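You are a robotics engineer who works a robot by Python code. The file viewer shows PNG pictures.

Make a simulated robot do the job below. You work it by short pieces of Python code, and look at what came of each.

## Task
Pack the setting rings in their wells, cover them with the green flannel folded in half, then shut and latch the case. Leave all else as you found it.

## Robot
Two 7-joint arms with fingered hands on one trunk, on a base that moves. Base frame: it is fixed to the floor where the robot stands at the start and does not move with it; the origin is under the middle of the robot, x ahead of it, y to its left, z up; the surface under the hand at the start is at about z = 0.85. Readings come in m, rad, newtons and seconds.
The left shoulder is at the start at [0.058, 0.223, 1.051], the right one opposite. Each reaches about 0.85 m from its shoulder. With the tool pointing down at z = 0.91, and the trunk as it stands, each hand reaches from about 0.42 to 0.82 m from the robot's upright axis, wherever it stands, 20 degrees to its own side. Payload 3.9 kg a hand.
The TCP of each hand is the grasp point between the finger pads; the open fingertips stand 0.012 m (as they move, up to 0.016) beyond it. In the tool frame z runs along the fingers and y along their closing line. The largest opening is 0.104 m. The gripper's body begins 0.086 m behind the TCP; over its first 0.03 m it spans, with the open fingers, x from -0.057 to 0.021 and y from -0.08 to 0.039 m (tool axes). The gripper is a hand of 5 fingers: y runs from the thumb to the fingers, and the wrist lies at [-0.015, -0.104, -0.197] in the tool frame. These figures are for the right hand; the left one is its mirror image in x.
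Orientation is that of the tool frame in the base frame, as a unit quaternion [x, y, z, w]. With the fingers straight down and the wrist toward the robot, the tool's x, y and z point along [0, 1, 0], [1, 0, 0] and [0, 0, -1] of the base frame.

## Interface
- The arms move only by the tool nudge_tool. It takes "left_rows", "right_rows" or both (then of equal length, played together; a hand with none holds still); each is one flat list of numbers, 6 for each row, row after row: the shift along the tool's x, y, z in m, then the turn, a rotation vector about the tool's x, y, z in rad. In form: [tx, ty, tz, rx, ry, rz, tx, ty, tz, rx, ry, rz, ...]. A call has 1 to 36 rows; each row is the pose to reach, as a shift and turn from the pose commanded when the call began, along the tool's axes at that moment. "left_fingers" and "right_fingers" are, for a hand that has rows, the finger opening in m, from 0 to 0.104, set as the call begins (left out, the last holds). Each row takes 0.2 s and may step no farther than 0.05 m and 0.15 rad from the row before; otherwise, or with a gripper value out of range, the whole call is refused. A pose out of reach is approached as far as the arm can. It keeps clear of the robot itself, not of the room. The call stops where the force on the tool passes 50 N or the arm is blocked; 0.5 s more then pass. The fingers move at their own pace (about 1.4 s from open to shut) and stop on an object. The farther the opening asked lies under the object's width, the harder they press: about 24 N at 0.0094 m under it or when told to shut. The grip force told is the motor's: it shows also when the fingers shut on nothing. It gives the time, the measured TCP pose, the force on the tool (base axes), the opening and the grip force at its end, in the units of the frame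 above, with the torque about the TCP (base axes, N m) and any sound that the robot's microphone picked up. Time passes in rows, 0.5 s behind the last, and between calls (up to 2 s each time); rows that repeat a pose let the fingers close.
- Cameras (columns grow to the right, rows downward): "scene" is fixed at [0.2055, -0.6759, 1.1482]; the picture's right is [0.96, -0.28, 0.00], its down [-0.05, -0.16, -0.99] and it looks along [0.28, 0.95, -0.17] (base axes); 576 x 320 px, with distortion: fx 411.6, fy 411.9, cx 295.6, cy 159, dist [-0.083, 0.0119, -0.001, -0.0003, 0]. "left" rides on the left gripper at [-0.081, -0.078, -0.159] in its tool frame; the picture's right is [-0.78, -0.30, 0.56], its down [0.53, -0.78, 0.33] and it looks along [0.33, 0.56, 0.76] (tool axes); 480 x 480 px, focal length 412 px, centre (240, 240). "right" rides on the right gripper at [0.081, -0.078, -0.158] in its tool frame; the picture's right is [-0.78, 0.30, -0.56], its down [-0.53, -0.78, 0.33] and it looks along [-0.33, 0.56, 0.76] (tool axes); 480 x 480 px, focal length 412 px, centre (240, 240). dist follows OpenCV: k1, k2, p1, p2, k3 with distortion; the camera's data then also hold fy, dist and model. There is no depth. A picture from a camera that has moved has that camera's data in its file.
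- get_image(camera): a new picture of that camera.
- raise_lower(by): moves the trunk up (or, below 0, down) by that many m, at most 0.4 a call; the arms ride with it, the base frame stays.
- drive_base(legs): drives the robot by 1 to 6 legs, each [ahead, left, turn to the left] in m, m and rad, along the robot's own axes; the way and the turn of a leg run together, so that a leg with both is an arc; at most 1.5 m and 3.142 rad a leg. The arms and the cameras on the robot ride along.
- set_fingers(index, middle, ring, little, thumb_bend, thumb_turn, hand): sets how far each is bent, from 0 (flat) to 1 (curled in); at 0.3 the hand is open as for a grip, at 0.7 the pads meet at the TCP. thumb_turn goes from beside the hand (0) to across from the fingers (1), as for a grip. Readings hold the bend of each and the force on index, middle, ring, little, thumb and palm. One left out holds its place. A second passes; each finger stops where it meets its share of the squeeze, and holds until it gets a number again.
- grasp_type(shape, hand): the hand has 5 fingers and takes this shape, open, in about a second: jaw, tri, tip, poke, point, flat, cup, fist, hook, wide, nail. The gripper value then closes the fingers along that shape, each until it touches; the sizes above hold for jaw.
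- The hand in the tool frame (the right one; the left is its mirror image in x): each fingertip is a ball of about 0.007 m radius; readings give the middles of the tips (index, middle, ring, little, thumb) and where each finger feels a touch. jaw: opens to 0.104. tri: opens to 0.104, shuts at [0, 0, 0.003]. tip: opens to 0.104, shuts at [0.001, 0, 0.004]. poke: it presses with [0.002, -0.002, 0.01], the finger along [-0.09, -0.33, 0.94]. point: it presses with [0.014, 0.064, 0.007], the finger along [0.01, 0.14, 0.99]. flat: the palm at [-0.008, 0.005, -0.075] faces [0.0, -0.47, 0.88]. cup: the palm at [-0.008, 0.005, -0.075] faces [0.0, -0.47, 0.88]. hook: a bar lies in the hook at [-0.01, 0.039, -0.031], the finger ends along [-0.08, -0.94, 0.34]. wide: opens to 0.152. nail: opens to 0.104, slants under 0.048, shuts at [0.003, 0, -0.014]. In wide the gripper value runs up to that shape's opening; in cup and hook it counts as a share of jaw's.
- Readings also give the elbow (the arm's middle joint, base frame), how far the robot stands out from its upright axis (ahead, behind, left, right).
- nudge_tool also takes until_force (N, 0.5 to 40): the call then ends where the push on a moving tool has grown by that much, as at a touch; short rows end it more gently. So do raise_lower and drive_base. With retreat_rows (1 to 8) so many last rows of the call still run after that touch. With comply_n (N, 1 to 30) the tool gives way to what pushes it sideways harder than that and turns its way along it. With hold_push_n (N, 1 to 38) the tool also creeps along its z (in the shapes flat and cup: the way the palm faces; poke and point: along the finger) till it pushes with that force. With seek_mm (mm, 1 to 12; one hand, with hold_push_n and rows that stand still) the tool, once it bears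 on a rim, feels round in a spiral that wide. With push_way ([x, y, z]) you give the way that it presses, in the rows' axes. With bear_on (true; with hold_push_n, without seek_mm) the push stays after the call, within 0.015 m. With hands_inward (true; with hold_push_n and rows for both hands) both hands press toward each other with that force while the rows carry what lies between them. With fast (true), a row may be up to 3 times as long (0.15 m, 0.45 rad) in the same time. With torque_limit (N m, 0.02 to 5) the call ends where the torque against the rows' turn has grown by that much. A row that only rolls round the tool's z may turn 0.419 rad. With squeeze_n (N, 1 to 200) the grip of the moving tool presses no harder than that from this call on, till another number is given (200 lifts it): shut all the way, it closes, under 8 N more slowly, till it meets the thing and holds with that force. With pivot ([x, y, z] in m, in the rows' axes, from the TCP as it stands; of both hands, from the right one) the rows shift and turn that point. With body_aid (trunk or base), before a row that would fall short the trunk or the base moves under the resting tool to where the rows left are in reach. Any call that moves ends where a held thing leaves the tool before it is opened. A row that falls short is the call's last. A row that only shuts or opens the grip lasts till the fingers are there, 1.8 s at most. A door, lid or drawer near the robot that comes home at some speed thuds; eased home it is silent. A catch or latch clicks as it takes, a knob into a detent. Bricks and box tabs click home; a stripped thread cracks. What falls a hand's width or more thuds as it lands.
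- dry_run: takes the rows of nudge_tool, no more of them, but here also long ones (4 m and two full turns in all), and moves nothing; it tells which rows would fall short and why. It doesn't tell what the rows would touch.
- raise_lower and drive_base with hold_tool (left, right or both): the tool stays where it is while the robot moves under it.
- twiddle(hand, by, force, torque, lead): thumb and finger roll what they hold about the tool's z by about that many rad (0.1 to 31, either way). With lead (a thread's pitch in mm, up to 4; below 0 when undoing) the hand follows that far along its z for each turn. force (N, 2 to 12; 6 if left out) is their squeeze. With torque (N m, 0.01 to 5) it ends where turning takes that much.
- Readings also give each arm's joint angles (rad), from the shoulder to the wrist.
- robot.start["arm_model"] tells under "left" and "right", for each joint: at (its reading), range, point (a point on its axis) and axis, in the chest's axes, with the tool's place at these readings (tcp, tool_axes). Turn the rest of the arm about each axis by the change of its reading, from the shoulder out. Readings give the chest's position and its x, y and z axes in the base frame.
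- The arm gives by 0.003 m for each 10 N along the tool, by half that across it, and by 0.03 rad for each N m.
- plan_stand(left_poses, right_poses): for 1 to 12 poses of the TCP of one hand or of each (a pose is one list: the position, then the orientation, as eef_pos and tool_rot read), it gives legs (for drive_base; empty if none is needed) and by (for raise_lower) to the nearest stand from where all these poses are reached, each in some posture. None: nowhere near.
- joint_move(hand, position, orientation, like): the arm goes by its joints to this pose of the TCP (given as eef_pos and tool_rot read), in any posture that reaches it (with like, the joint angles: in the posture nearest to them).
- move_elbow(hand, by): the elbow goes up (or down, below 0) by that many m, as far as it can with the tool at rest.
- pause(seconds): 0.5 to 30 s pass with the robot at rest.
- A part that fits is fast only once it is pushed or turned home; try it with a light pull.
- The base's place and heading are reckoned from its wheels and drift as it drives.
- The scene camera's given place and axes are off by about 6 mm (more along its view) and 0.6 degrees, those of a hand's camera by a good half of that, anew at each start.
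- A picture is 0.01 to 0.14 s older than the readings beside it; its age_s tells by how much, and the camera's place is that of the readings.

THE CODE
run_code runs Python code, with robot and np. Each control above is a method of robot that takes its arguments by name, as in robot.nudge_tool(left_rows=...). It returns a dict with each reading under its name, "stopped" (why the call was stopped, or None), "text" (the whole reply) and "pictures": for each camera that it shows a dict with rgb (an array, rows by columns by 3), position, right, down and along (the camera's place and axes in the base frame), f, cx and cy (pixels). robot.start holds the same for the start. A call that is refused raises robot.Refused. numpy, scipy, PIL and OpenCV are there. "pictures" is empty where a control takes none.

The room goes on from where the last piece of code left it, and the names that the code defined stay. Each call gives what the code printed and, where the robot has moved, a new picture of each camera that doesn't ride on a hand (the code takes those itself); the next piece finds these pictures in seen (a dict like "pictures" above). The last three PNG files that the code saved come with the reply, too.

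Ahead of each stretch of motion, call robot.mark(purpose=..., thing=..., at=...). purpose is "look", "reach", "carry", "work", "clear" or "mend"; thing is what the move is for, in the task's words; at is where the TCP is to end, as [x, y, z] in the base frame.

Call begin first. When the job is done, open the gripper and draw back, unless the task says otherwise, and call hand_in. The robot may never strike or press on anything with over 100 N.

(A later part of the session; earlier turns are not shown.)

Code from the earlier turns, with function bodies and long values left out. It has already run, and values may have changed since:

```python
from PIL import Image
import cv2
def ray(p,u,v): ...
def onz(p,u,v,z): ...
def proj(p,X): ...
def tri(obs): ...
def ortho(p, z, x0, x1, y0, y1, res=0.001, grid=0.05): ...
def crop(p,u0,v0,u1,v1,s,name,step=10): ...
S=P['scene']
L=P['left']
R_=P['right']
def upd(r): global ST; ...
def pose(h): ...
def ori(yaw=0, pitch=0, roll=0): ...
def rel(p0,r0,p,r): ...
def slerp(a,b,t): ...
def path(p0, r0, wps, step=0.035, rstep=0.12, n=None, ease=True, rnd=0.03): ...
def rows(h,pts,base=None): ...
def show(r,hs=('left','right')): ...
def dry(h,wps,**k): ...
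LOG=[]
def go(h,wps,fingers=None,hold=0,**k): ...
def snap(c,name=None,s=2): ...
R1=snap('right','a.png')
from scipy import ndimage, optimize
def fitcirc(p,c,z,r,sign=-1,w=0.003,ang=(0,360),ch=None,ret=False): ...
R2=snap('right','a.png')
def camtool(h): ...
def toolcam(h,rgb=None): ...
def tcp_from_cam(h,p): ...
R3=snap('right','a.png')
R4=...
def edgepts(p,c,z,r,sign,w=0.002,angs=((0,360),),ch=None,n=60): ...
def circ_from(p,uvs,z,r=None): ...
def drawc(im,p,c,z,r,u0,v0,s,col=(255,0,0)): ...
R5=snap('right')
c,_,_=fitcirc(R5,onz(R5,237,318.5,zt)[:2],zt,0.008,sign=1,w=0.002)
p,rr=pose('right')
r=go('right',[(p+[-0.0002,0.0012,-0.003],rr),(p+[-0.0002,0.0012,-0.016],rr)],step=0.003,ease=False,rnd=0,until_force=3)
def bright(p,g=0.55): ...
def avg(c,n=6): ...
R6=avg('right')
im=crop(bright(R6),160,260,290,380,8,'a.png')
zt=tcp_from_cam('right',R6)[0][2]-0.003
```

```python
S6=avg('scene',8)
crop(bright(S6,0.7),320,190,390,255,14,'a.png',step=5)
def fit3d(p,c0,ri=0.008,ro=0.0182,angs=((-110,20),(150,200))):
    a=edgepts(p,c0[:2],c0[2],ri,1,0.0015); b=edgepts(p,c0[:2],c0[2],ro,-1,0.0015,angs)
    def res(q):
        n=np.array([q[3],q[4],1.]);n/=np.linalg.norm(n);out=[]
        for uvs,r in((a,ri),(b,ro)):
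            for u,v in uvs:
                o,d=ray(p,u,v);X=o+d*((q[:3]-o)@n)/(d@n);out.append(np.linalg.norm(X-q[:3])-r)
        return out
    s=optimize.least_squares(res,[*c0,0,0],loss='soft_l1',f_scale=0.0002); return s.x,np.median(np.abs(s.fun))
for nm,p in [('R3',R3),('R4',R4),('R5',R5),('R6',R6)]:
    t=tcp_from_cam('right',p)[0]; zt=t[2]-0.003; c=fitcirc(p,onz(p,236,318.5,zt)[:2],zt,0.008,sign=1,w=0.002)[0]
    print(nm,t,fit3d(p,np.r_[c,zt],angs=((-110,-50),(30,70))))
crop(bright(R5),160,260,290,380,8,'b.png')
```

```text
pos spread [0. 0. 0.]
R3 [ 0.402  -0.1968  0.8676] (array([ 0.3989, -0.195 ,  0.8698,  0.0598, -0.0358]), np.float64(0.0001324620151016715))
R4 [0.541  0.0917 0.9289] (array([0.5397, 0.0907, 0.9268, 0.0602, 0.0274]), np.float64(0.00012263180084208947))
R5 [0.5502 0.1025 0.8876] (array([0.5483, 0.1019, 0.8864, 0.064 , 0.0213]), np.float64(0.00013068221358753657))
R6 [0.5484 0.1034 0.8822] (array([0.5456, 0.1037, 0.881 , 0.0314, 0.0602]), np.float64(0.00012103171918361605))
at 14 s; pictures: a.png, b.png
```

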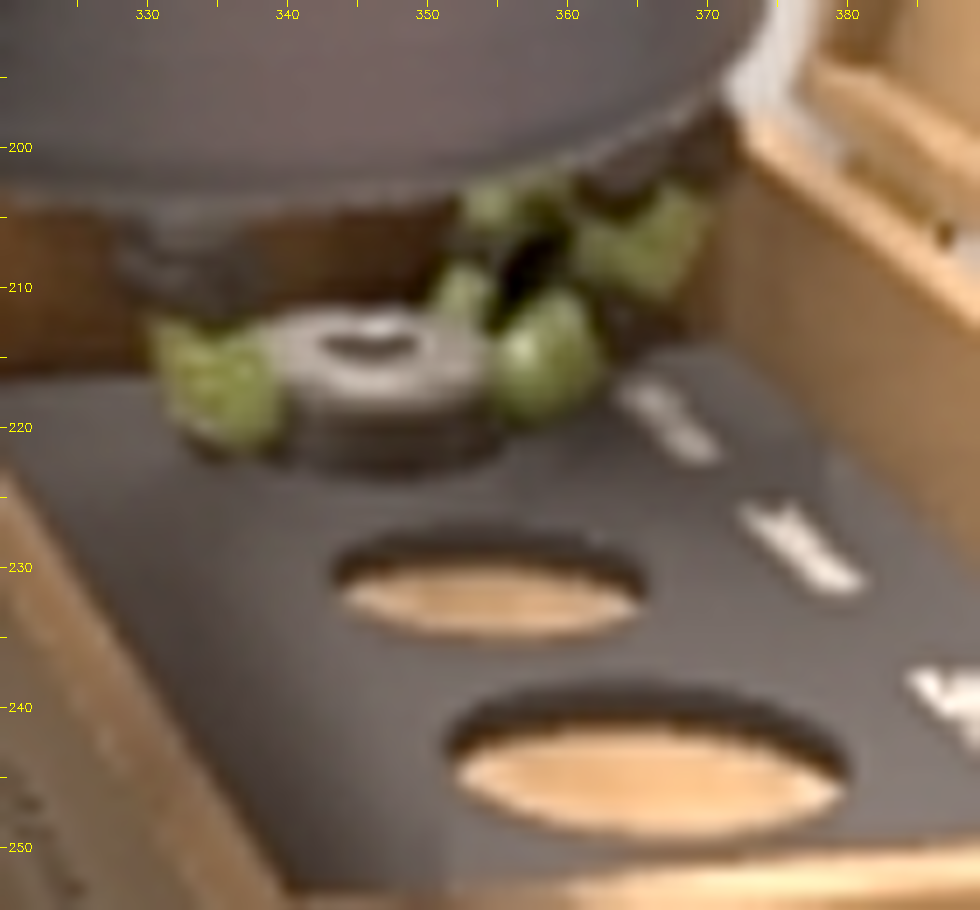

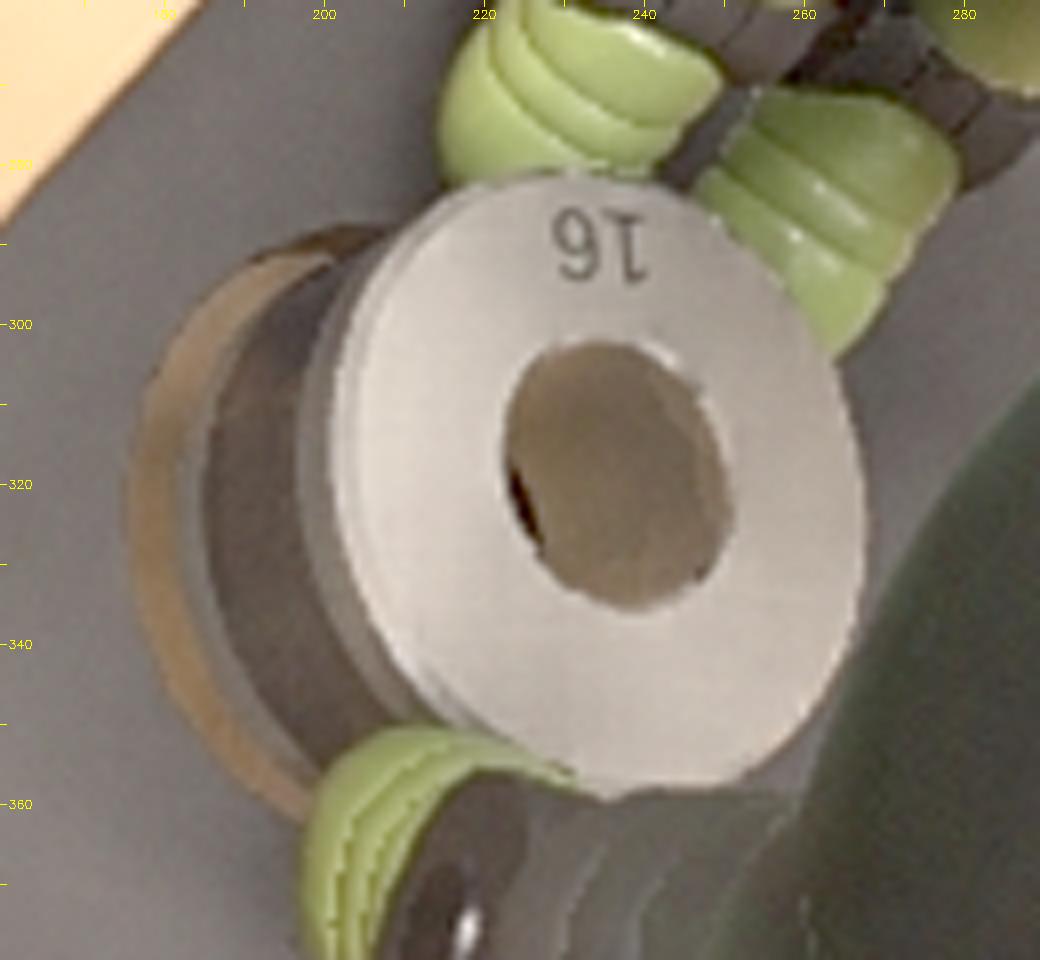

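```python
robot.mark(purpose='clear',thing='16 mm setting ring',at=[0.548,0.104,0.883])
r=upd(robot.nudge_tool(right_rows=[0]*6,right_fingers=0.052)); show(r,('right',))
R7=avg('right',4); S7=avg('scene',6)
crop(bright(R7),160,260,290,380,8,'a.png'); crop(bright(S7,0.7),320,190,390,255,14,'b.png',step=5)
t=tcp_from_cam('right',R7)[0]; zt=t[2]-0.005; c=fitcirc(R7,onz(R7,232,320,zt)[:2],zt,0.008,sign=1,w=0.003)[0]
print(t,fit3d(R7,np.r_[c,zt],angs=((-110,70),)))
```

```text
t 16.2 stopped: None
right pos [0.5474, 0.1053, 0.8825] yaw/roll/pitch [ 8.2  0.1 -0.1] F [0.5, -0.1, -0.1] w 0.0529 grip 0.2 ff [0.0, 0.1, 0.0, 0.0, 0.0, 0.1]
pos spread [0. 0. 0.]
pos spread [0. 0. 0.]
[0.548  0.1037 0.8819] (array([ 0.5448,  0.1035,  0.8802,  0.0175, -0.0032]), np.float64(0.00017683499417724385))
at 16 s; pictures: scene, a.png, b.png
```

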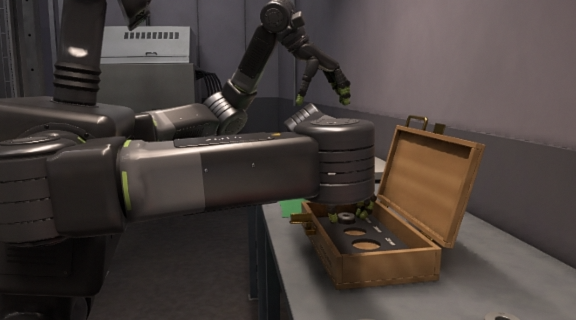

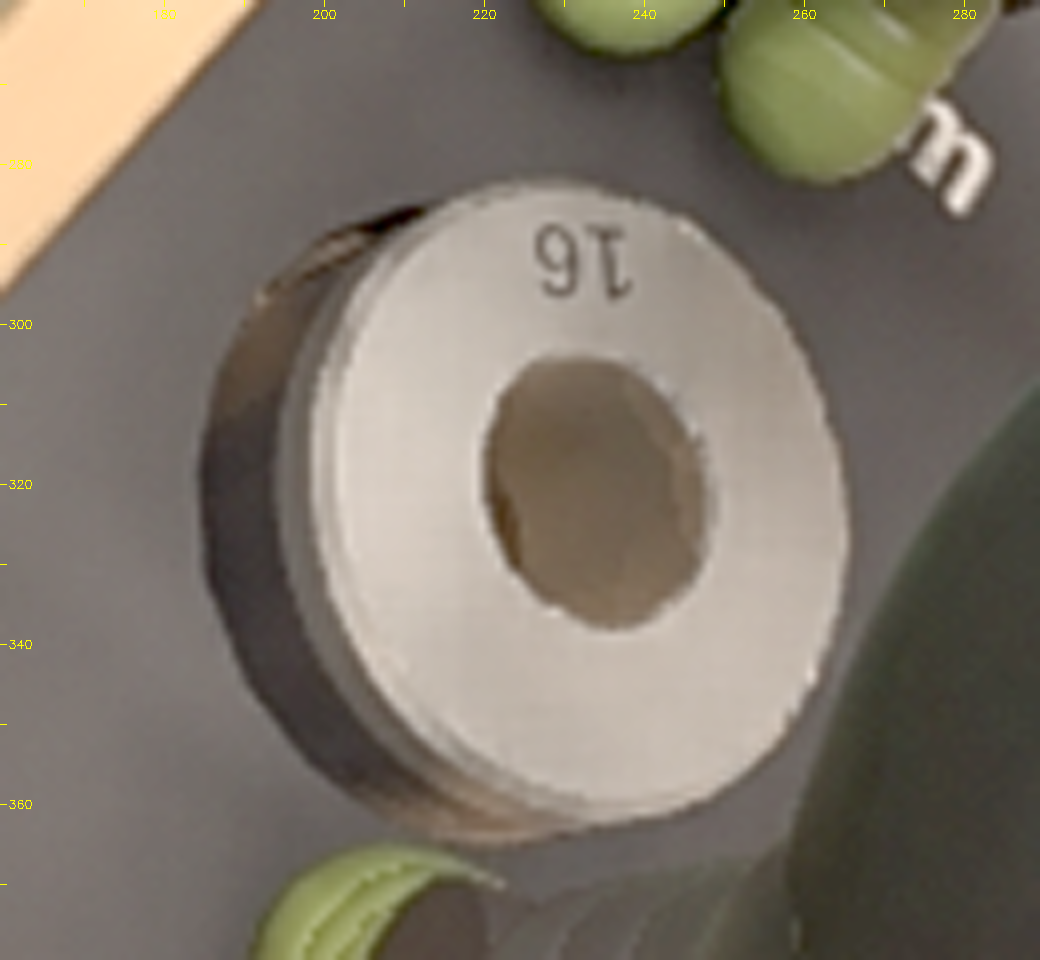

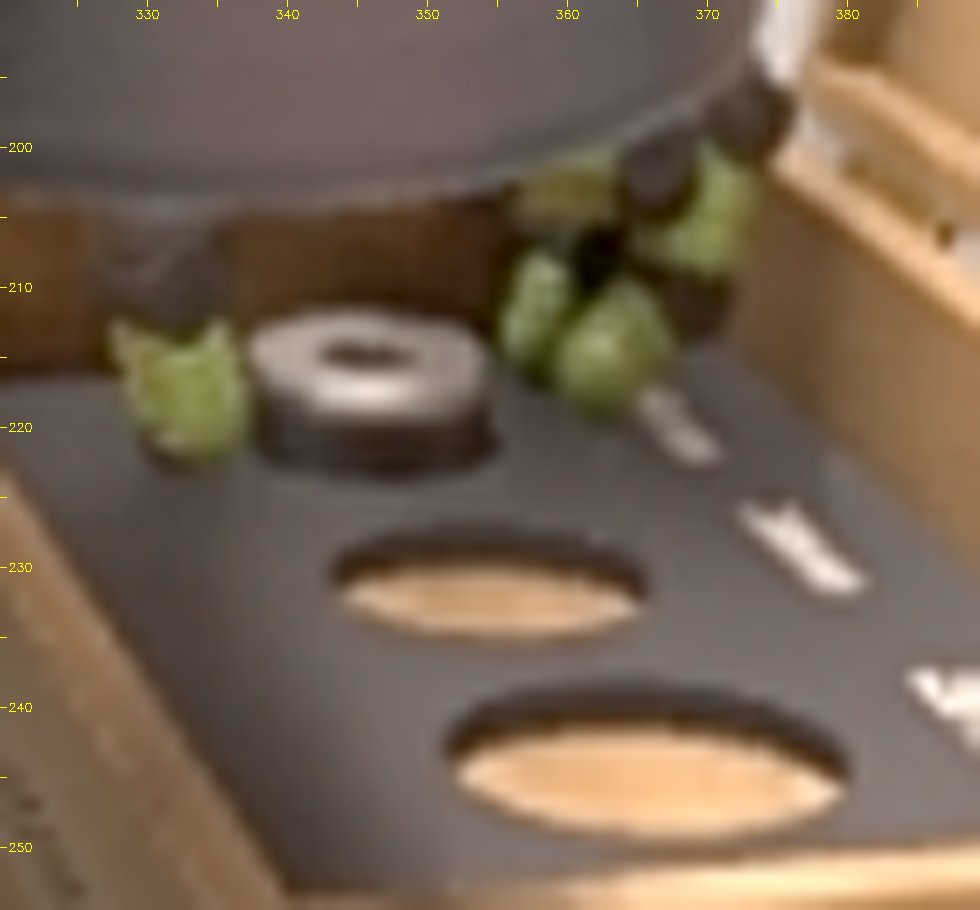

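```python
print('far ring',onz(R3,405,171.5,0.868),onz(S,502,319.5,0.873),fitcirc(R3,onz(R3,405,171.5,0.868)[:2],0.868,0.010,sign=1,w=0.003))
print('ring30',fitcirc(R1,[0.409,-0.287],0.868,0.028,sign=-1,w=0.003,ang=(-40,70)))
for nm,c,r_,a1,a2 in [('w25',[0.532,-0.027],0.0265,((70,140),),((-100,-10),)),('w20',[0.540,0.042],0.023,((130,200),),((230,260),))]:
    a=edgepts(R4,c,0.862,r_,-1,0.003,a1); b=edgepts(R4,c,0.862,r_,1,0.003,a2); print(nm,circ_from(R4,np.vstack([a,b]),0.862))
Image.fromarray(ortho(R3,0.868,0.3,0.8,-0.55,-0.1,res=0.0006)).save('a.png')
Image.fromarray(ortho(R2,0.868,0.3,0.8,-0.55,-0.1,res=0.0006)).save('b.png')
Image.fromarray(ortho(R_,0.868,0.3,0.8,-0.55,-0.1,res=0.0006)).save('c.png')
```

```text
far ring [ 0.5718 -0.3179  0.868 ] [ 0.5756 -0.3168  0.873 ] (array([ 0.5719, -0.3178]), np.float64(0.009430090156648713), np.float64(0.0003264511333969161))
ring30 (array([ 0.4086, -0.2894]), np.float64(0.028442283120850405), np.float64(0.0001328589290632773))
w25 (array([ 0.5322, -0.0287,  0.0269]), np.float64(0.00015115117320847228))
w20 (array([0.5417, 0.041 , 0.0238]), np.float64(0.0001467898308448387))
at 16 s; pictures: a.png, b.png, c.png
```

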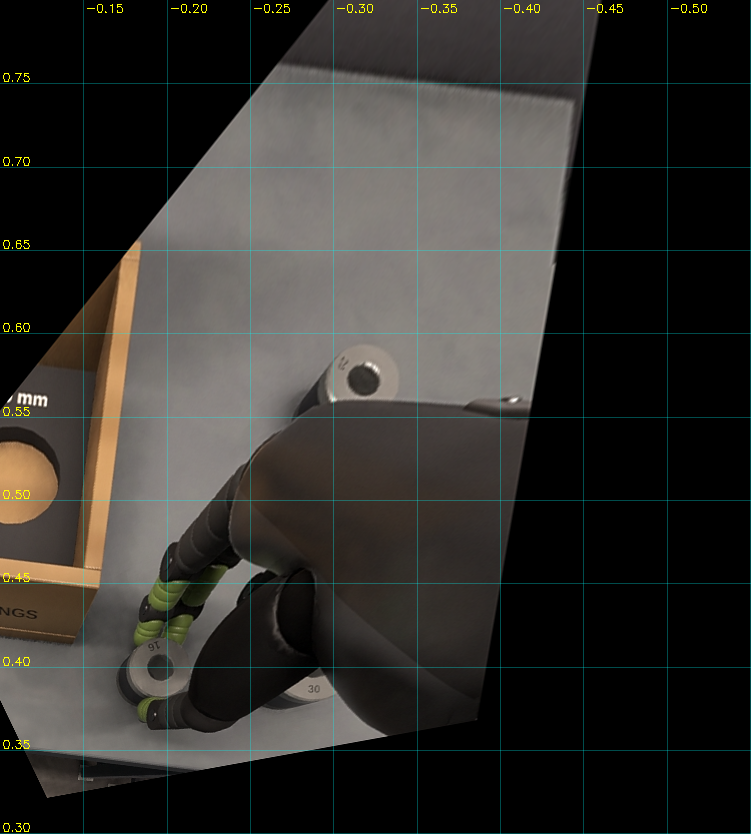

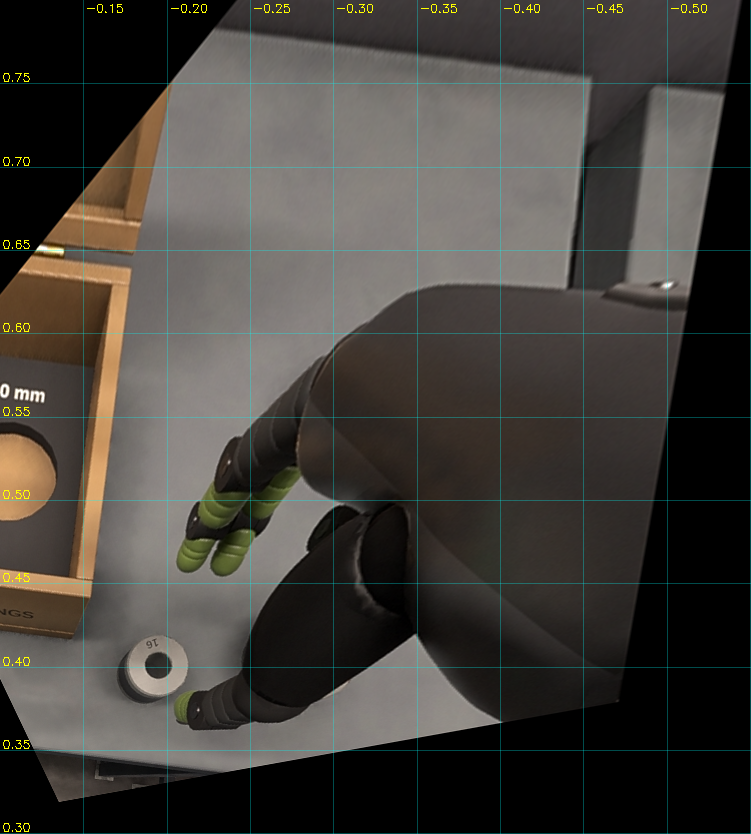

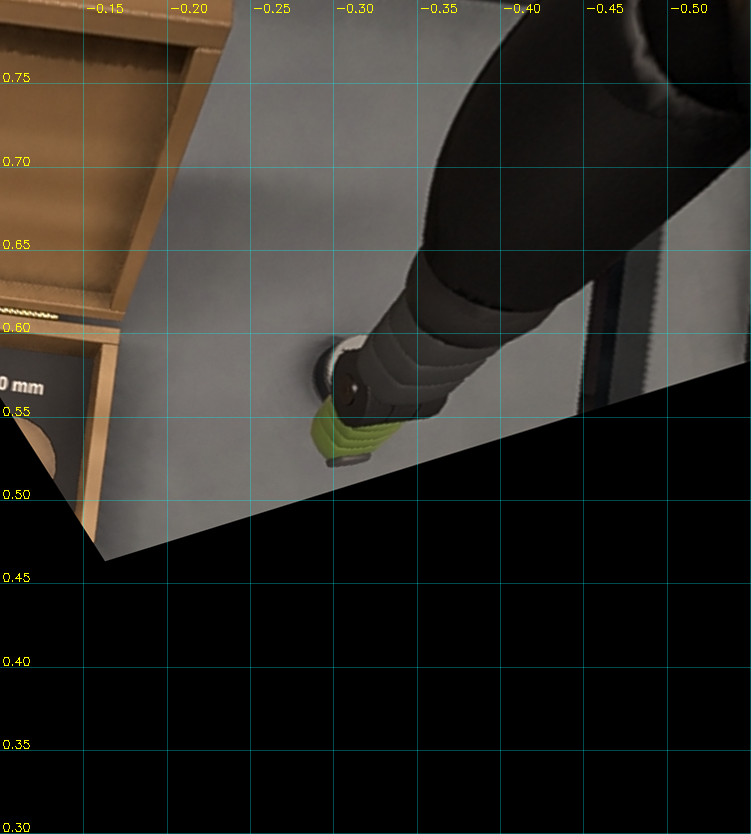

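```python
robot.mark(purpose='reach',thing='20 mm setting ring',at=[0.573,-0.319,0.865])
p,rr=pose('right')
wps=[(p+[-0.005,0,0.075],rr),([0.505,-0.05,0.965],ori(0)),([0.51,-0.22,0.96],ori(-8)),([0.573,-0.319,0.912],ori(-12))]
t=dry('right',wps); print(t)
r=go('right',wps,step=0.04,fingers=0.066)
R8=snap('right','a.png')
t=tcp_from_cam('right',R8)[0]; print(t)
print(fitcirc(R8,[0.572,-0.318],0.868,0.010,sign=1,w=0.004),fitcirc(R8,[0.572,-0.318],0.868,0.021,sign=-1,w=0.004))
```

```text
every row is in reach
right fingertips at the last pose, as now bent (base frame): [[0.607, -0.319, 0.907], [0.604, -0.334, 0.907], [0.561, -0.343, 0.967], [0.557, -0.353, 0.974], [0.539, -0.312, 0.908]]
t 20.7 stopped: None
right pos [0.5745, -0.3205, 0.9111] yaw/roll/pitch [-11.9   0.4  -0.3] F [0.0, 0.2, -0.4] w 0.066 grip 0.1 ff [0.0, 0.0, 0.0, 0.0, 0.1, 0.1]
[ 0.575  -0.321   0.9112]
(array([ 0.5778, -0.3212]), np.float64(0.009964789304463456), np.float64(0.00011650628331927142)) (array([ 0.5775, -0.3207]), np.float64(0.021774059304413108), np.float64(0.00017674256247826071))
at 21 s; pictures: scene, a.png
```

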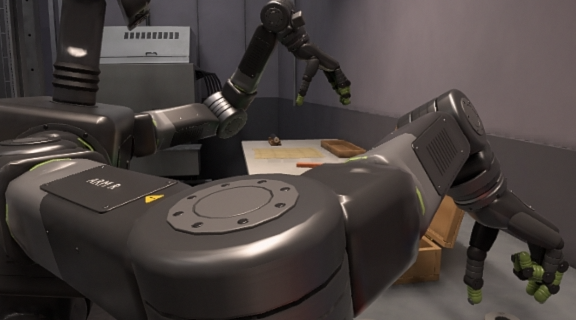

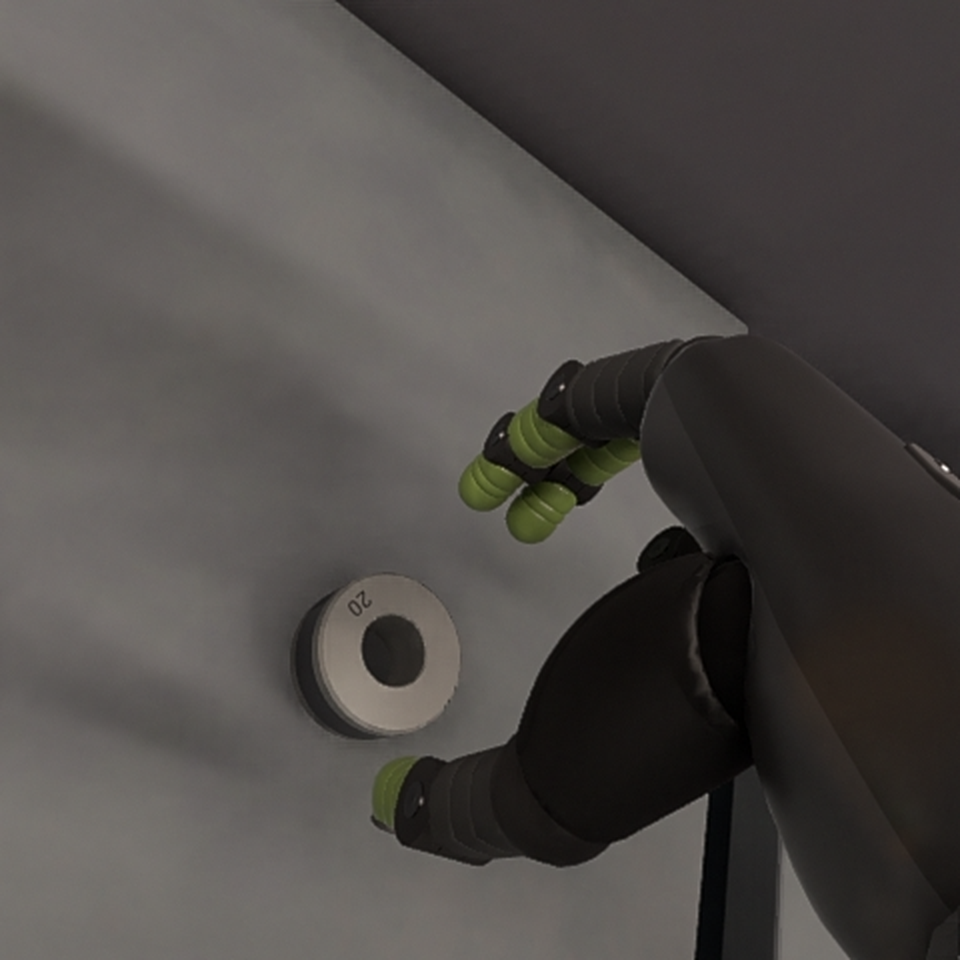

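```python
def close(h,sq):
    r=upd(robot.nudge_tool(**{h+'_rows':[0]*6,h+'_fingers':0.0},squeeze_n=sq)); show(r,(h,)); print(r[h+'_fingertips']); return r
r=go('right',[([0.577,-0.322,0.8655],ori(-12))],step=0.02)
r=close('right',14)
R9=snap('right','b.png')
if 0.025<r['right_width']<0.046:
    p,rr=pose('right')
    robot.mark(purpose='carry',thing='20 mm setting ring',at=[0.542,0.041,0.878])
    wps=[(p+[-0.01,0.005,0.07],rr),([0.51,-0.21,0.96],ori(-8)),([0.515,-0.03,0.955],ori(2)),([0.540,0.038,0.925],ori(5))]
    r=go('right',wps,step=0.035); print(r['right_fingertips'])
    R10=snap('right','a.png')
```

```text
t 21.7 stopped: None
right pos [0.5771, -0.3219, 0.8658] yaw/roll/pitch [-12.   -0.2   0.1] F [0.0, -0.6, 0.5] w 0.066 grip 0.0 ff [0.0, 0.0, 0.1, 0.1, 0.0, 0.0]
t 23.7 stopped: None
right pos [0.577, -0.322, 0.8654] yaw/roll/pitch [-11.9  -0.2   0.1] F [1.1, -0.5, -0.2] w 0.0374 grip 12.5 ff [6.0, 5.2, 0.1, 0.0, 10.7, 0.0]
right_touch [[0.0082, 0.0188, 0.004], [-0.0083, 0.0181, 0.0033], None, None, [0.0013, -0.0249, 0.0029]]
[[0.0078, 0.0227, 0.004], [-0.0094, 0.0232, 0.0024], [-0.025, -0.0066, -0.061], [-0.0361, -0.0084, -0.0672], [-0.0003, -0.0295, 0.0029]]
t 28.0 stopped: None
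right pos [0.542, 0.0404, 0.9251] yaw/roll/pitch [4.5 0.1 0.1] F [-0.7, 1.0, -2.9] w 0.0351 grip 13.9 ff [6.3, 6.1, 0.1, 0.1, 12.1, 0.0]
right_touch [[0.0085, 0.0183, 0.0042], [-0.0078, 0.0178, 0.0041], None, None, [0.0, -0.0247, 0.003]]
[[0.0091, 0.0228, 0.0043], [-0.0091, 0.0226, 0.0045], [-0.0253, -0.0053, -0.0651], [-0.0366, -0.006, -0.0708], [-0.0003, -0.0295, 0.0029]]
at 28 s; pictures: scene, b.png, a.png
```

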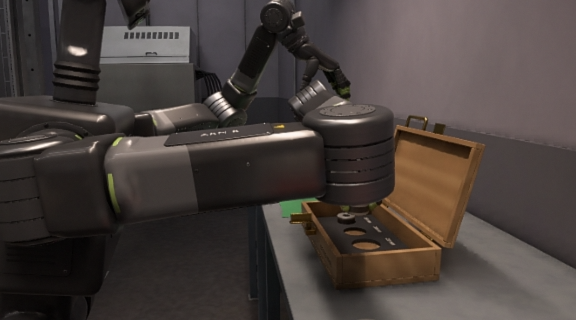

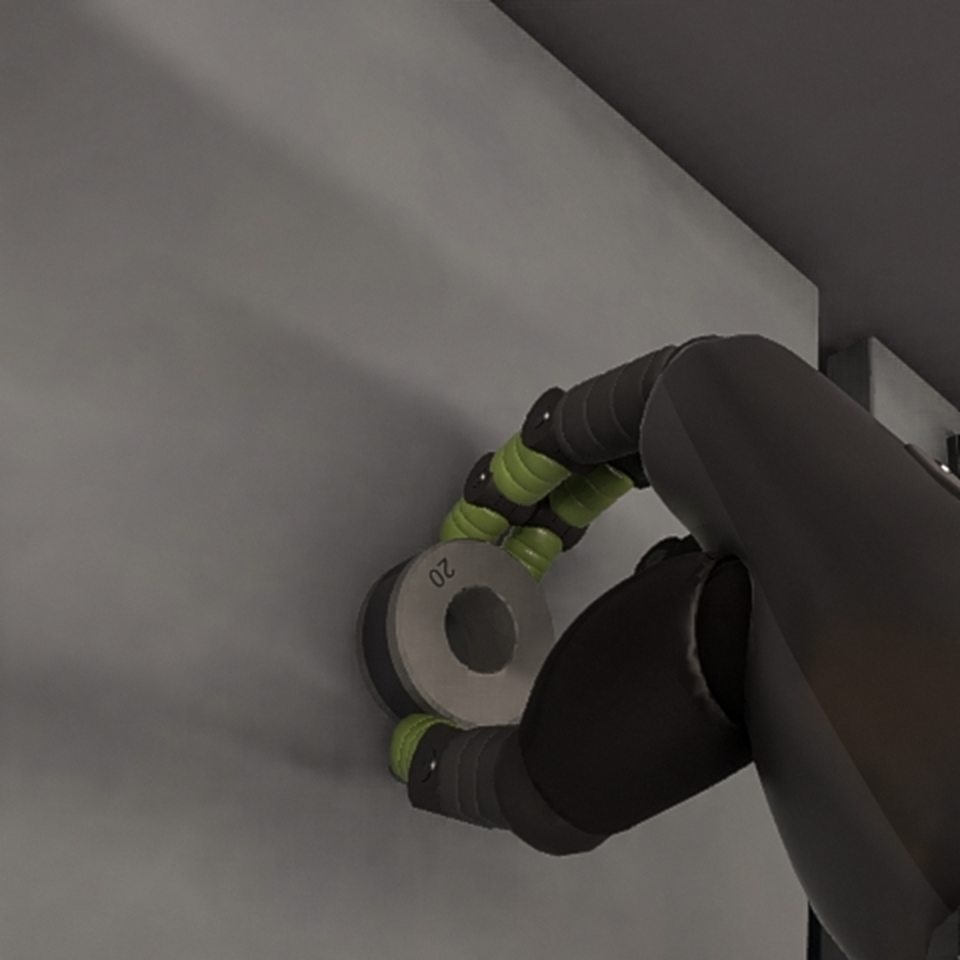

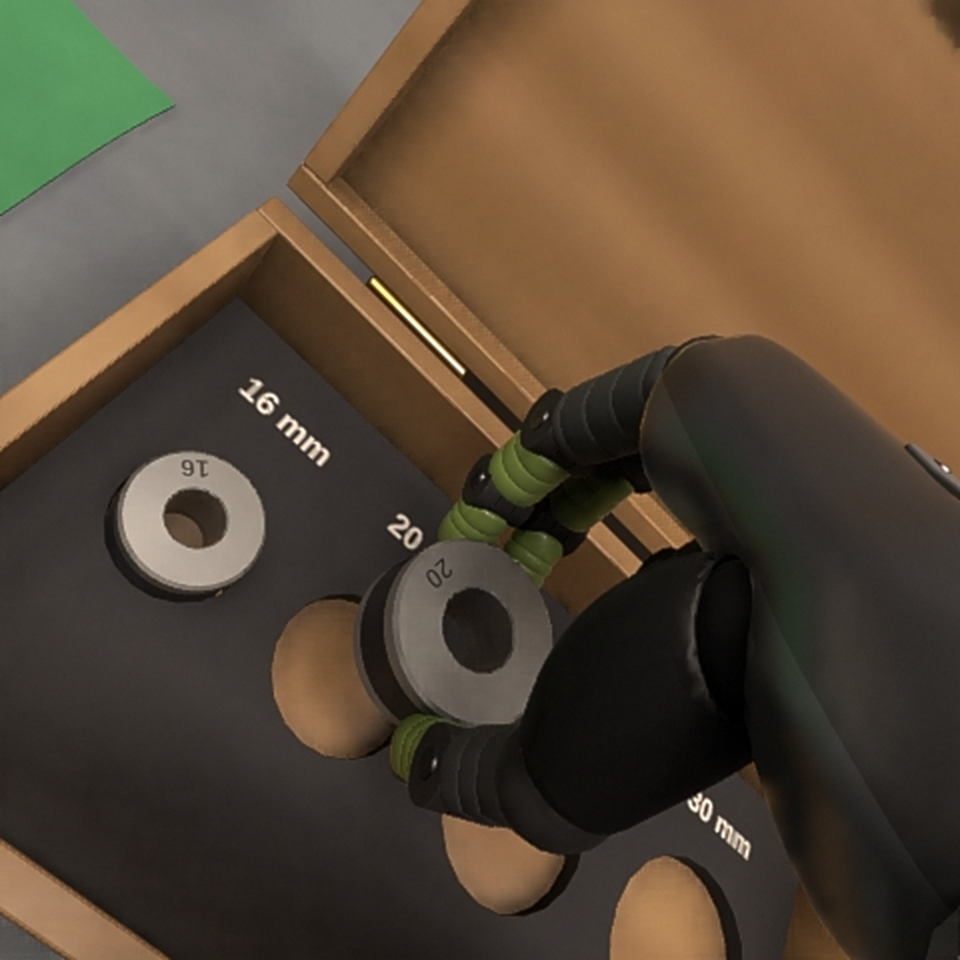

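```python
print(tcp_from_cam('right',R10)[0])
for z in [0.862,0.864,0.866]:
    c=np.array([0.5417,0.041])+(0.862-z)*(np.array([0.5417,0.041])-R10['position'][:2])/(R10['position'][2]-z)
    a=edgepts(R10,c,z,0.0235,-1,0.003,((70,220),)); b=edgepts(R10,c,z,0.0235,1,0.002,((20,45),))
    print('w20',z,circ_from(R10,np.vstack([a,b]),z))
    a=edgepts(R4,[0.548,0.1035],0.864,0.0195,-1,0.002,((70,220),)); b=edgepts(R4,[0.548,0.1035],0.864,0.0195,1,0.002,((-20,25),))
    a5=edgepts(bright(R5),[0.549,0.1026],0.862,0.0199,-1,0.002,((70,170),)); b5=edgepts(bright(R5),[0.549,0.1026],0.862,0.0199,1,0.001,((20,45),))
    print('   w16 R4',circ_from(R4,np.vstack([a,b]),z)[0],'R5',circ_from(R5,np.vstack([a5,b5]),z)[0])
for z in [0.876,0.878,0.880]:
    print('r16',z,fitcirc(R10,onz(R10,97.5,259.5,z)[:2],z,0.008,sign=1,w=0.0015)[:2],fitcirc(R7,onz(R7,234,321,z)[:2],z,0.008,sign=1,w=0.0015)[:2])
for z in [0.922,0.924,0.926]:
    print('r20',z,fitcirc(R10,onz(R10,239,315,z)[:2],z,0.010,sign=1,w=0.002)[:2])
```

```text
[0.545  0.0388 0.9262]
w20 0.862 (array([0.5436, 0.0406, 0.0235]), np.float64(8.621933063935813e-05))
   w16 R4 [0.5491 0.1027 0.0199] R5 [0.5493 0.1024 0.0199]
w20 0.864 (array([0.5429, 0.0413, 0.0233]), np.float64(6.360558521670973e-05))
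   w16 R4 [0.5482 0.1032 0.0197] R5 [0.5484 0.1032 0.0197]
w20 0.866 (array([0.5421, 0.0419, 0.0231]), np.float64(8.80828114921163e-05))
   w16 R4 [0.5473 0.1037 0.0196] R5 [0.5474 0.104  0.0194]
r16 0.876 (array([0.5502, 0.1024]), np.float64(0.008233034759205062)) (array([0.547 , 0.1016]), np.float64(0.00814684420420685))
r16 0.878 (array([0.5493, 0.1025]), np.float64(0.008151455411824634)) (array([0.5459, 0.1025]), np.float64(0.008047928704052418))
r16 0.88 (array([0.5484, 0.1026]), np.float64(0.008074165954754105)) (array([0.5448, 0.1034]), np.float64(0.007951527289081712))
r20 0.922 (array([0.5472, 0.0366]), np.float64(0.010224392594546335))
r20 0.924 (array([0.5461, 0.0376]), np.float64(0.010098423581429566))
r20 0.926 (array([0.545 , 0.0386]), np.float64(0.00997399192743801))
at 28 s; pictures: none, as the robot has not moved
```

```python
def check(p,well,rw,ri,dz,name='a.png',zi=0.863):
    t=tcp_from_cam('right',p)[0]; zt=t[2]+dz
    c,rb,_=fitcirc(bright(p),onz(p,239,315,zt)[:2],zt,ri,sign=1,w=0.0025)
    q=bright(p)
    a=edgepts(q,well,zi,rw,-1,0.003,((80,170),)); b=edgepts(q,well,zi,rw,1,0.0015,((25,50),))
    w=circ_from(p,np.vstack([a,b]),zi,r=rw)
    print('tcp',t,'ring',c,rb,'well',w,'delta',w[0]-c)
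    im=crop(q,140,240,310,400,6,name); drawc(im,p,w[0],zi,rw,140,240,6); drawc(im,p,c,zt,ri,140,240,6,(0,255,0)); Image.fromarray(im).save(name)
    return w[0]-c
p,rr=pose('right')
r=go('right',[(p+[-0.0024,0.003,-0.034],rr)],step=0.02)
R11=snap('right'); d=check(R11,[0.5433,0.041],0.0234,0.010,-0.001)
```

```text
t 28.9 stopped: None
right pos [0.538, 0.0419, 0.8898] yaw/roll/pitch [4.5 0.1 0.1] F [-0.4, -0.3, -1.2] w 0.0354 grip 13.7 ff [7.3, 6.6, 0.0, 0.1, 13.1, 0.1]
right_touch [[0.0065, 0.0185, 0.0041], [-0.0063, 0.0183, 0.0035], None, None, [-0.0002, -0.0258, 0.003]]
tcp [0.5401 0.0416 0.8907] ring [0.5403 0.0408] 0.010048548492396689 well (array([0.544 , 0.0397]), np.float64(0.0006335121757902115)) delta [ 0.0037 -0.0011]
at 29 s; pictures: scene, a.png
```

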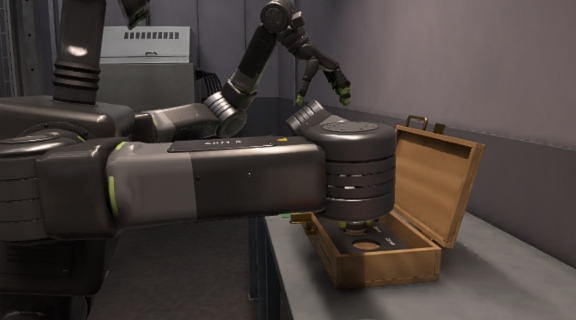

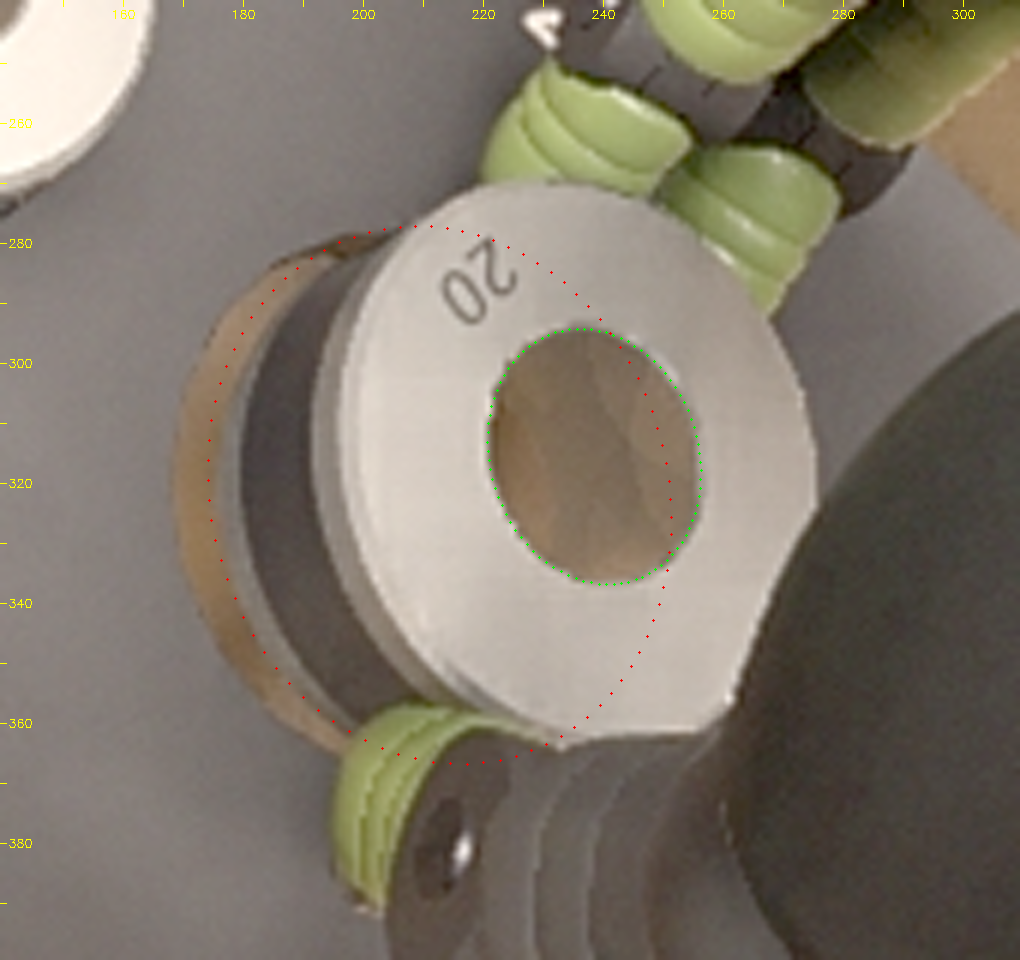

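```python
def check(p,well,rw,ri,dz,name='a.png',zi=0.863,uv0=(239,315),angs=((75,175),)):
    t=tcp_from_cam('right',p)[0]; zt=t[2]+dz
    c,rb,_=fitcirc(bright(p),onz(p,*uv0,zt)[:2],zt,ri,sign=1,w=0.0025)
    q=bright(p); w=np.array(well)
    for i in range(2):
        a=edgepts(q,w,zi,rw,-1,0.004,angs,ch=(1,0,-1),n=120)
        w,e=circ_from(p,a,zi,r=rw) if False else (optimize.least_squares(lambda x:np.hypot(*(np.array([onz(p,u,v,zi)[:2] for u,v in a])-x).T)-rw,w,loss='soft_l1',f_scale=0.0003).x,0)
    print('tcp',t,'ring',c,rb,'well',w,'delta',w-c)
    im=crop(q,130,230,310,410,6,name); drawc(im,p,w,zi,rw,130,230,6); drawc(im,p,c,zt,ri,130,230,6,(0,255,0)); drawc(im,p,c,zt-0.0195,rw-0.0015,130,230,6,(0,255,255)); Image.fromarray(im).save(name)
    return w-c
d=check(R11,[0.541,0.042],0.0234,0.010,-0.001)
```

```text
tcp [0.5401 0.0416 0.8907] ring [0.5403 0.0408] 0.010048548492396689 well [0.5417 0.042 ] delta [0.0015 0.0012]
at 29 s; pictures: a.png
```

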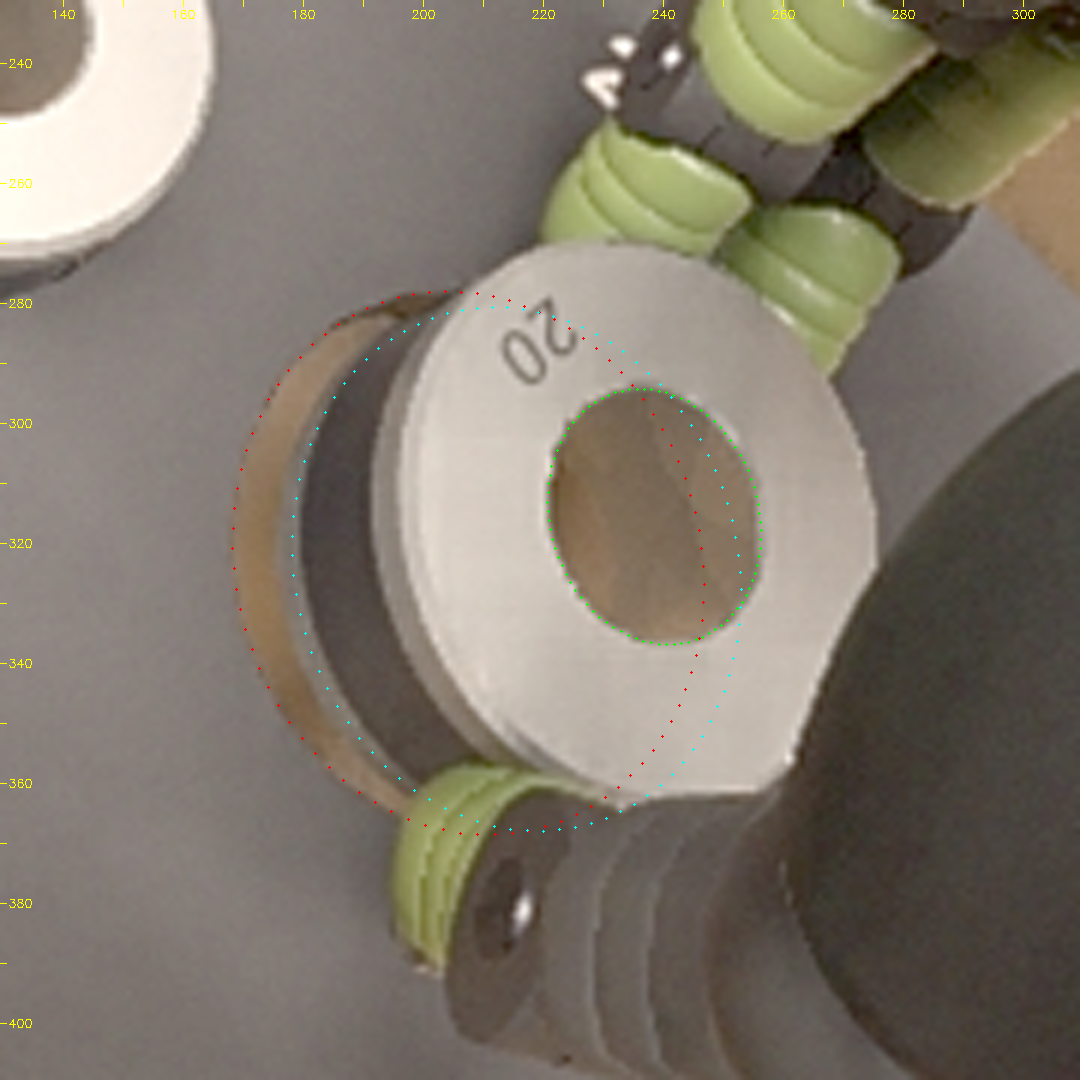

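```python
def seat(d,depth=0.017,f=4):
    p,rr=pose('right'); d=np.r_[d,0]
    pts=[(p+d+[0,0,-z],rr) for z in np.arange(0.002,depth+1e-6,0.0025)]
    r=upd(robot.nudge_tool(right_rows=rows('right',pts),until_force=f)); show(r,('right',)); return r
r=seat([0.0015,0.0008])
R12=snap('right'); crop(bright(R12),130,230,310,410,6,'a.png');
```

```text
t 30.6 stopped: stopped in row 6 (right hand): the force on the tool changed by as much as was asked; the commanded pose now lies on the row's line, as far along as the tool got
right pos [0.5377, 0.042, 0.8817] yaw/roll/pitch [4.5 0.1 0.1] F [0.4, -0.8, -1.1] w 0.0354 grip 13.7 ff [7.5, 7.2, 0.0, 0.1, 13.4, 0.1]
right_touch [[0.0077, 0.0187, 0.0039], [-0.008, 0.0182, 0.0042], None, None, [0.0003, -0.0242, 0.0023]]
at 31 s; pictures: scene, a.png
```

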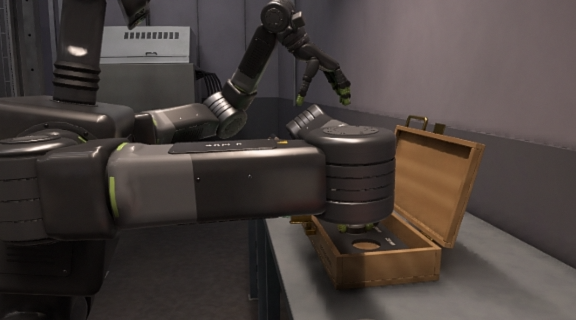

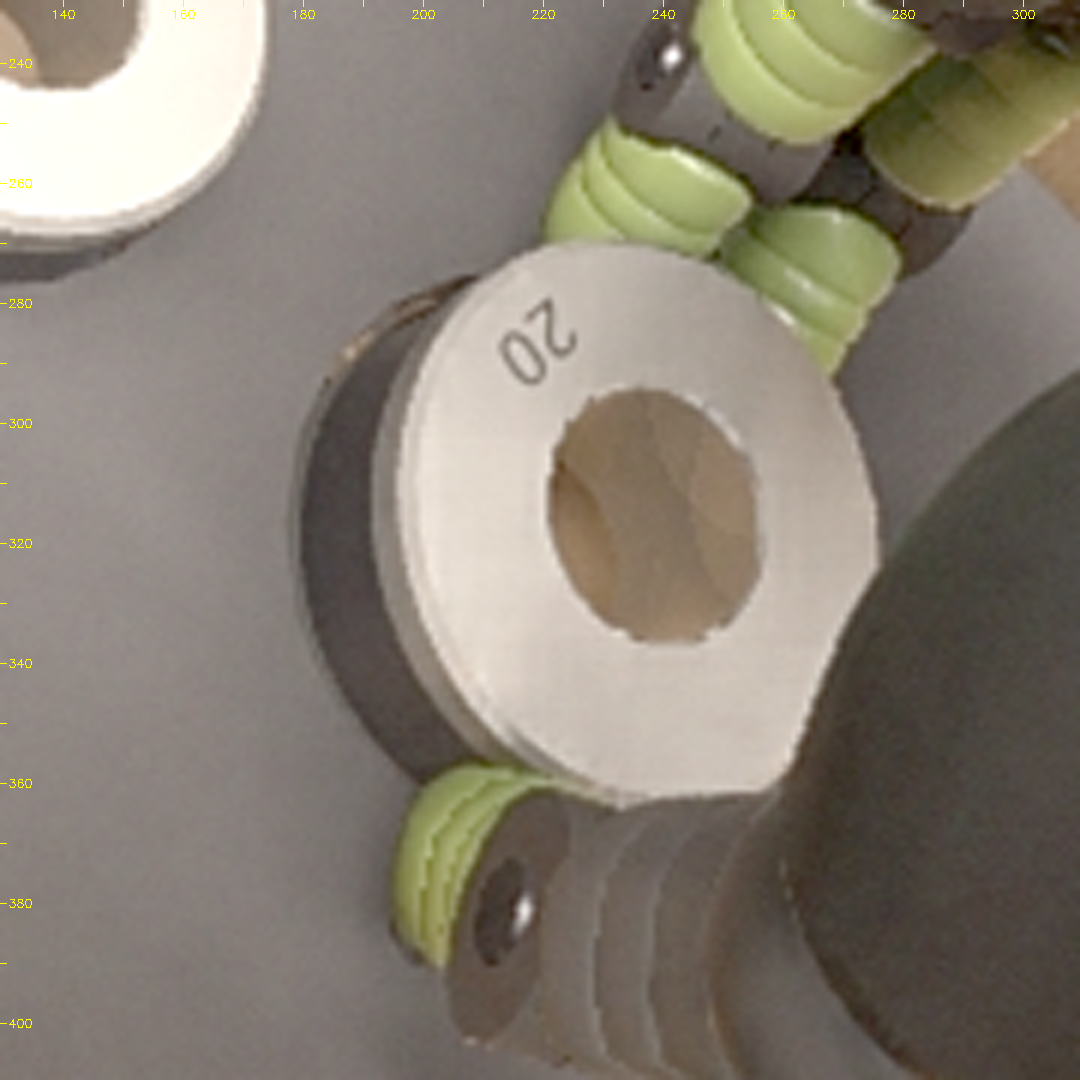

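```python
robot.mark(purpose='clear',thing='20 mm setting ring',at=[0.538,0.042,0.882])
r=upd(robot.nudge_tool(right_rows=[0]*6,right_fingers=0.058)); show(r,('right',))
R13=snap('right'); crop(bright(R13),90,190,310,410,5,'a.png')
t=tcp_from_cam('right',R13)[0]; zt=t[2]-0.003; c=fitcirc(R13,onz(R13,236,317,zt)[:2],zt,0.010,sign=1,w=0.003)[0]
print(t,fit3d(R13,np.r_[c,zt],ri=0.010,ro=0.022,angs=((-60,70),)))
```

```text
t 32.2 stopped: None
right pos [0.5378, 0.044, 0.8815] yaw/roll/pitch [4.5 0.1 0.1] F [0.1, 0.5, 0.6] w 0.0605 grip 4.8 ff [0.1, 0.5, 0.0, 0.1, 0.1, 0.0]
right_touch [None, [-0.0125, 0.0381, 0.0121], None, None, None]
[0.54   0.0424 0.8812] (array([ 0.5378,  0.0439,  0.8791,  0.0328, -0.0063]), np.float64(0.00013996165331034427))
at 32 s; pictures: scene, a.png
```

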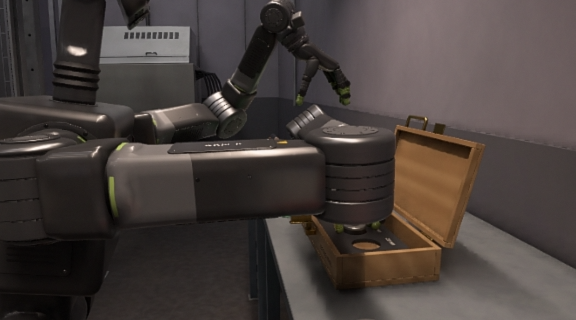

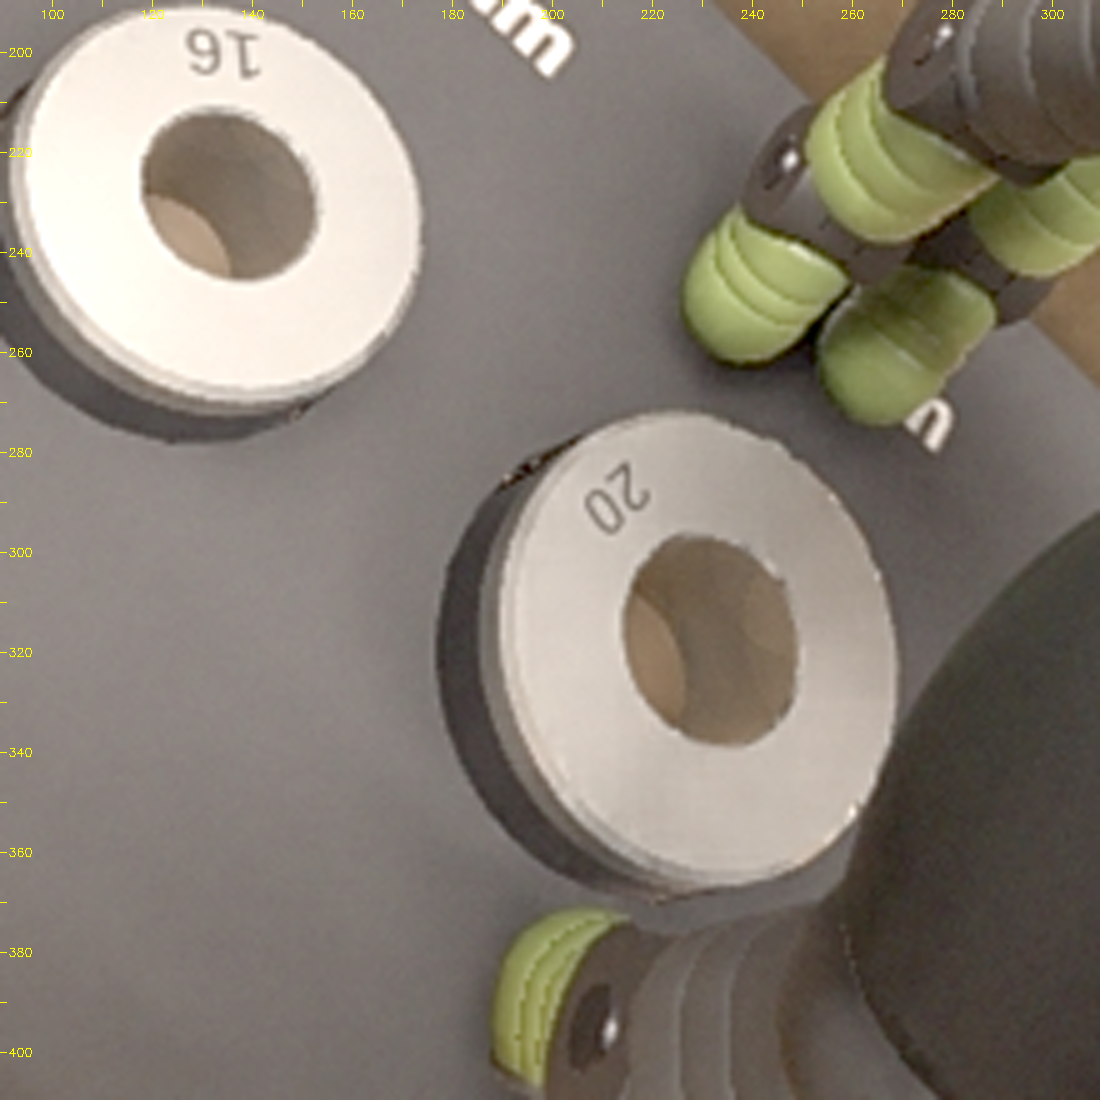

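```python
mask=np.ones((480,480),np.uint8)*255
cv2.fillPoly(mask,[np.array([[480,240],[375,163],[330,168],[270,182],[215,235],[215,285],[270,300],[255,350],[180,365],[170,460],[210,470],[280,440],[375,400],[410,480],[480,480]])],0)
def mosaic(ps,z,ext,res):
    out=None
    for p,h in ps:
        im=ortho(p,z,*ext,res=res,grid=0); q=dict(p); m=mask if h=='right' else mask[:,::-1]
        q['rgb']=np.dstack([m]*3); mm=ortho(q,z,*ext,res=res,grid=0)[...,0]>250
        if out is None: out=np.zeros_like(im); out[:]=(60,0,60)
        out[mm]=im[mm]
    return out
Image.fromarray(mosaic([(L,'left'),(R_,'right'),(R4,'right'),(R10,'right'),(R3,'right'),(R2,'right'),(R8,'right'),(R1,'right')],0.85,(0.25,0.95,-0.6,0.65),0.001)).save('a.png')
crop(bright(LOG[[i for i,(c,p) in enumerate(LOG) if c=='scene'][0]][1],0.8),260,250,576,320,4,'b.png')
crop(seen['scene'],200,100,420,260,5,'c.png');
```

```text
at 32 s; pictures: a.png, b.png, c.png
```

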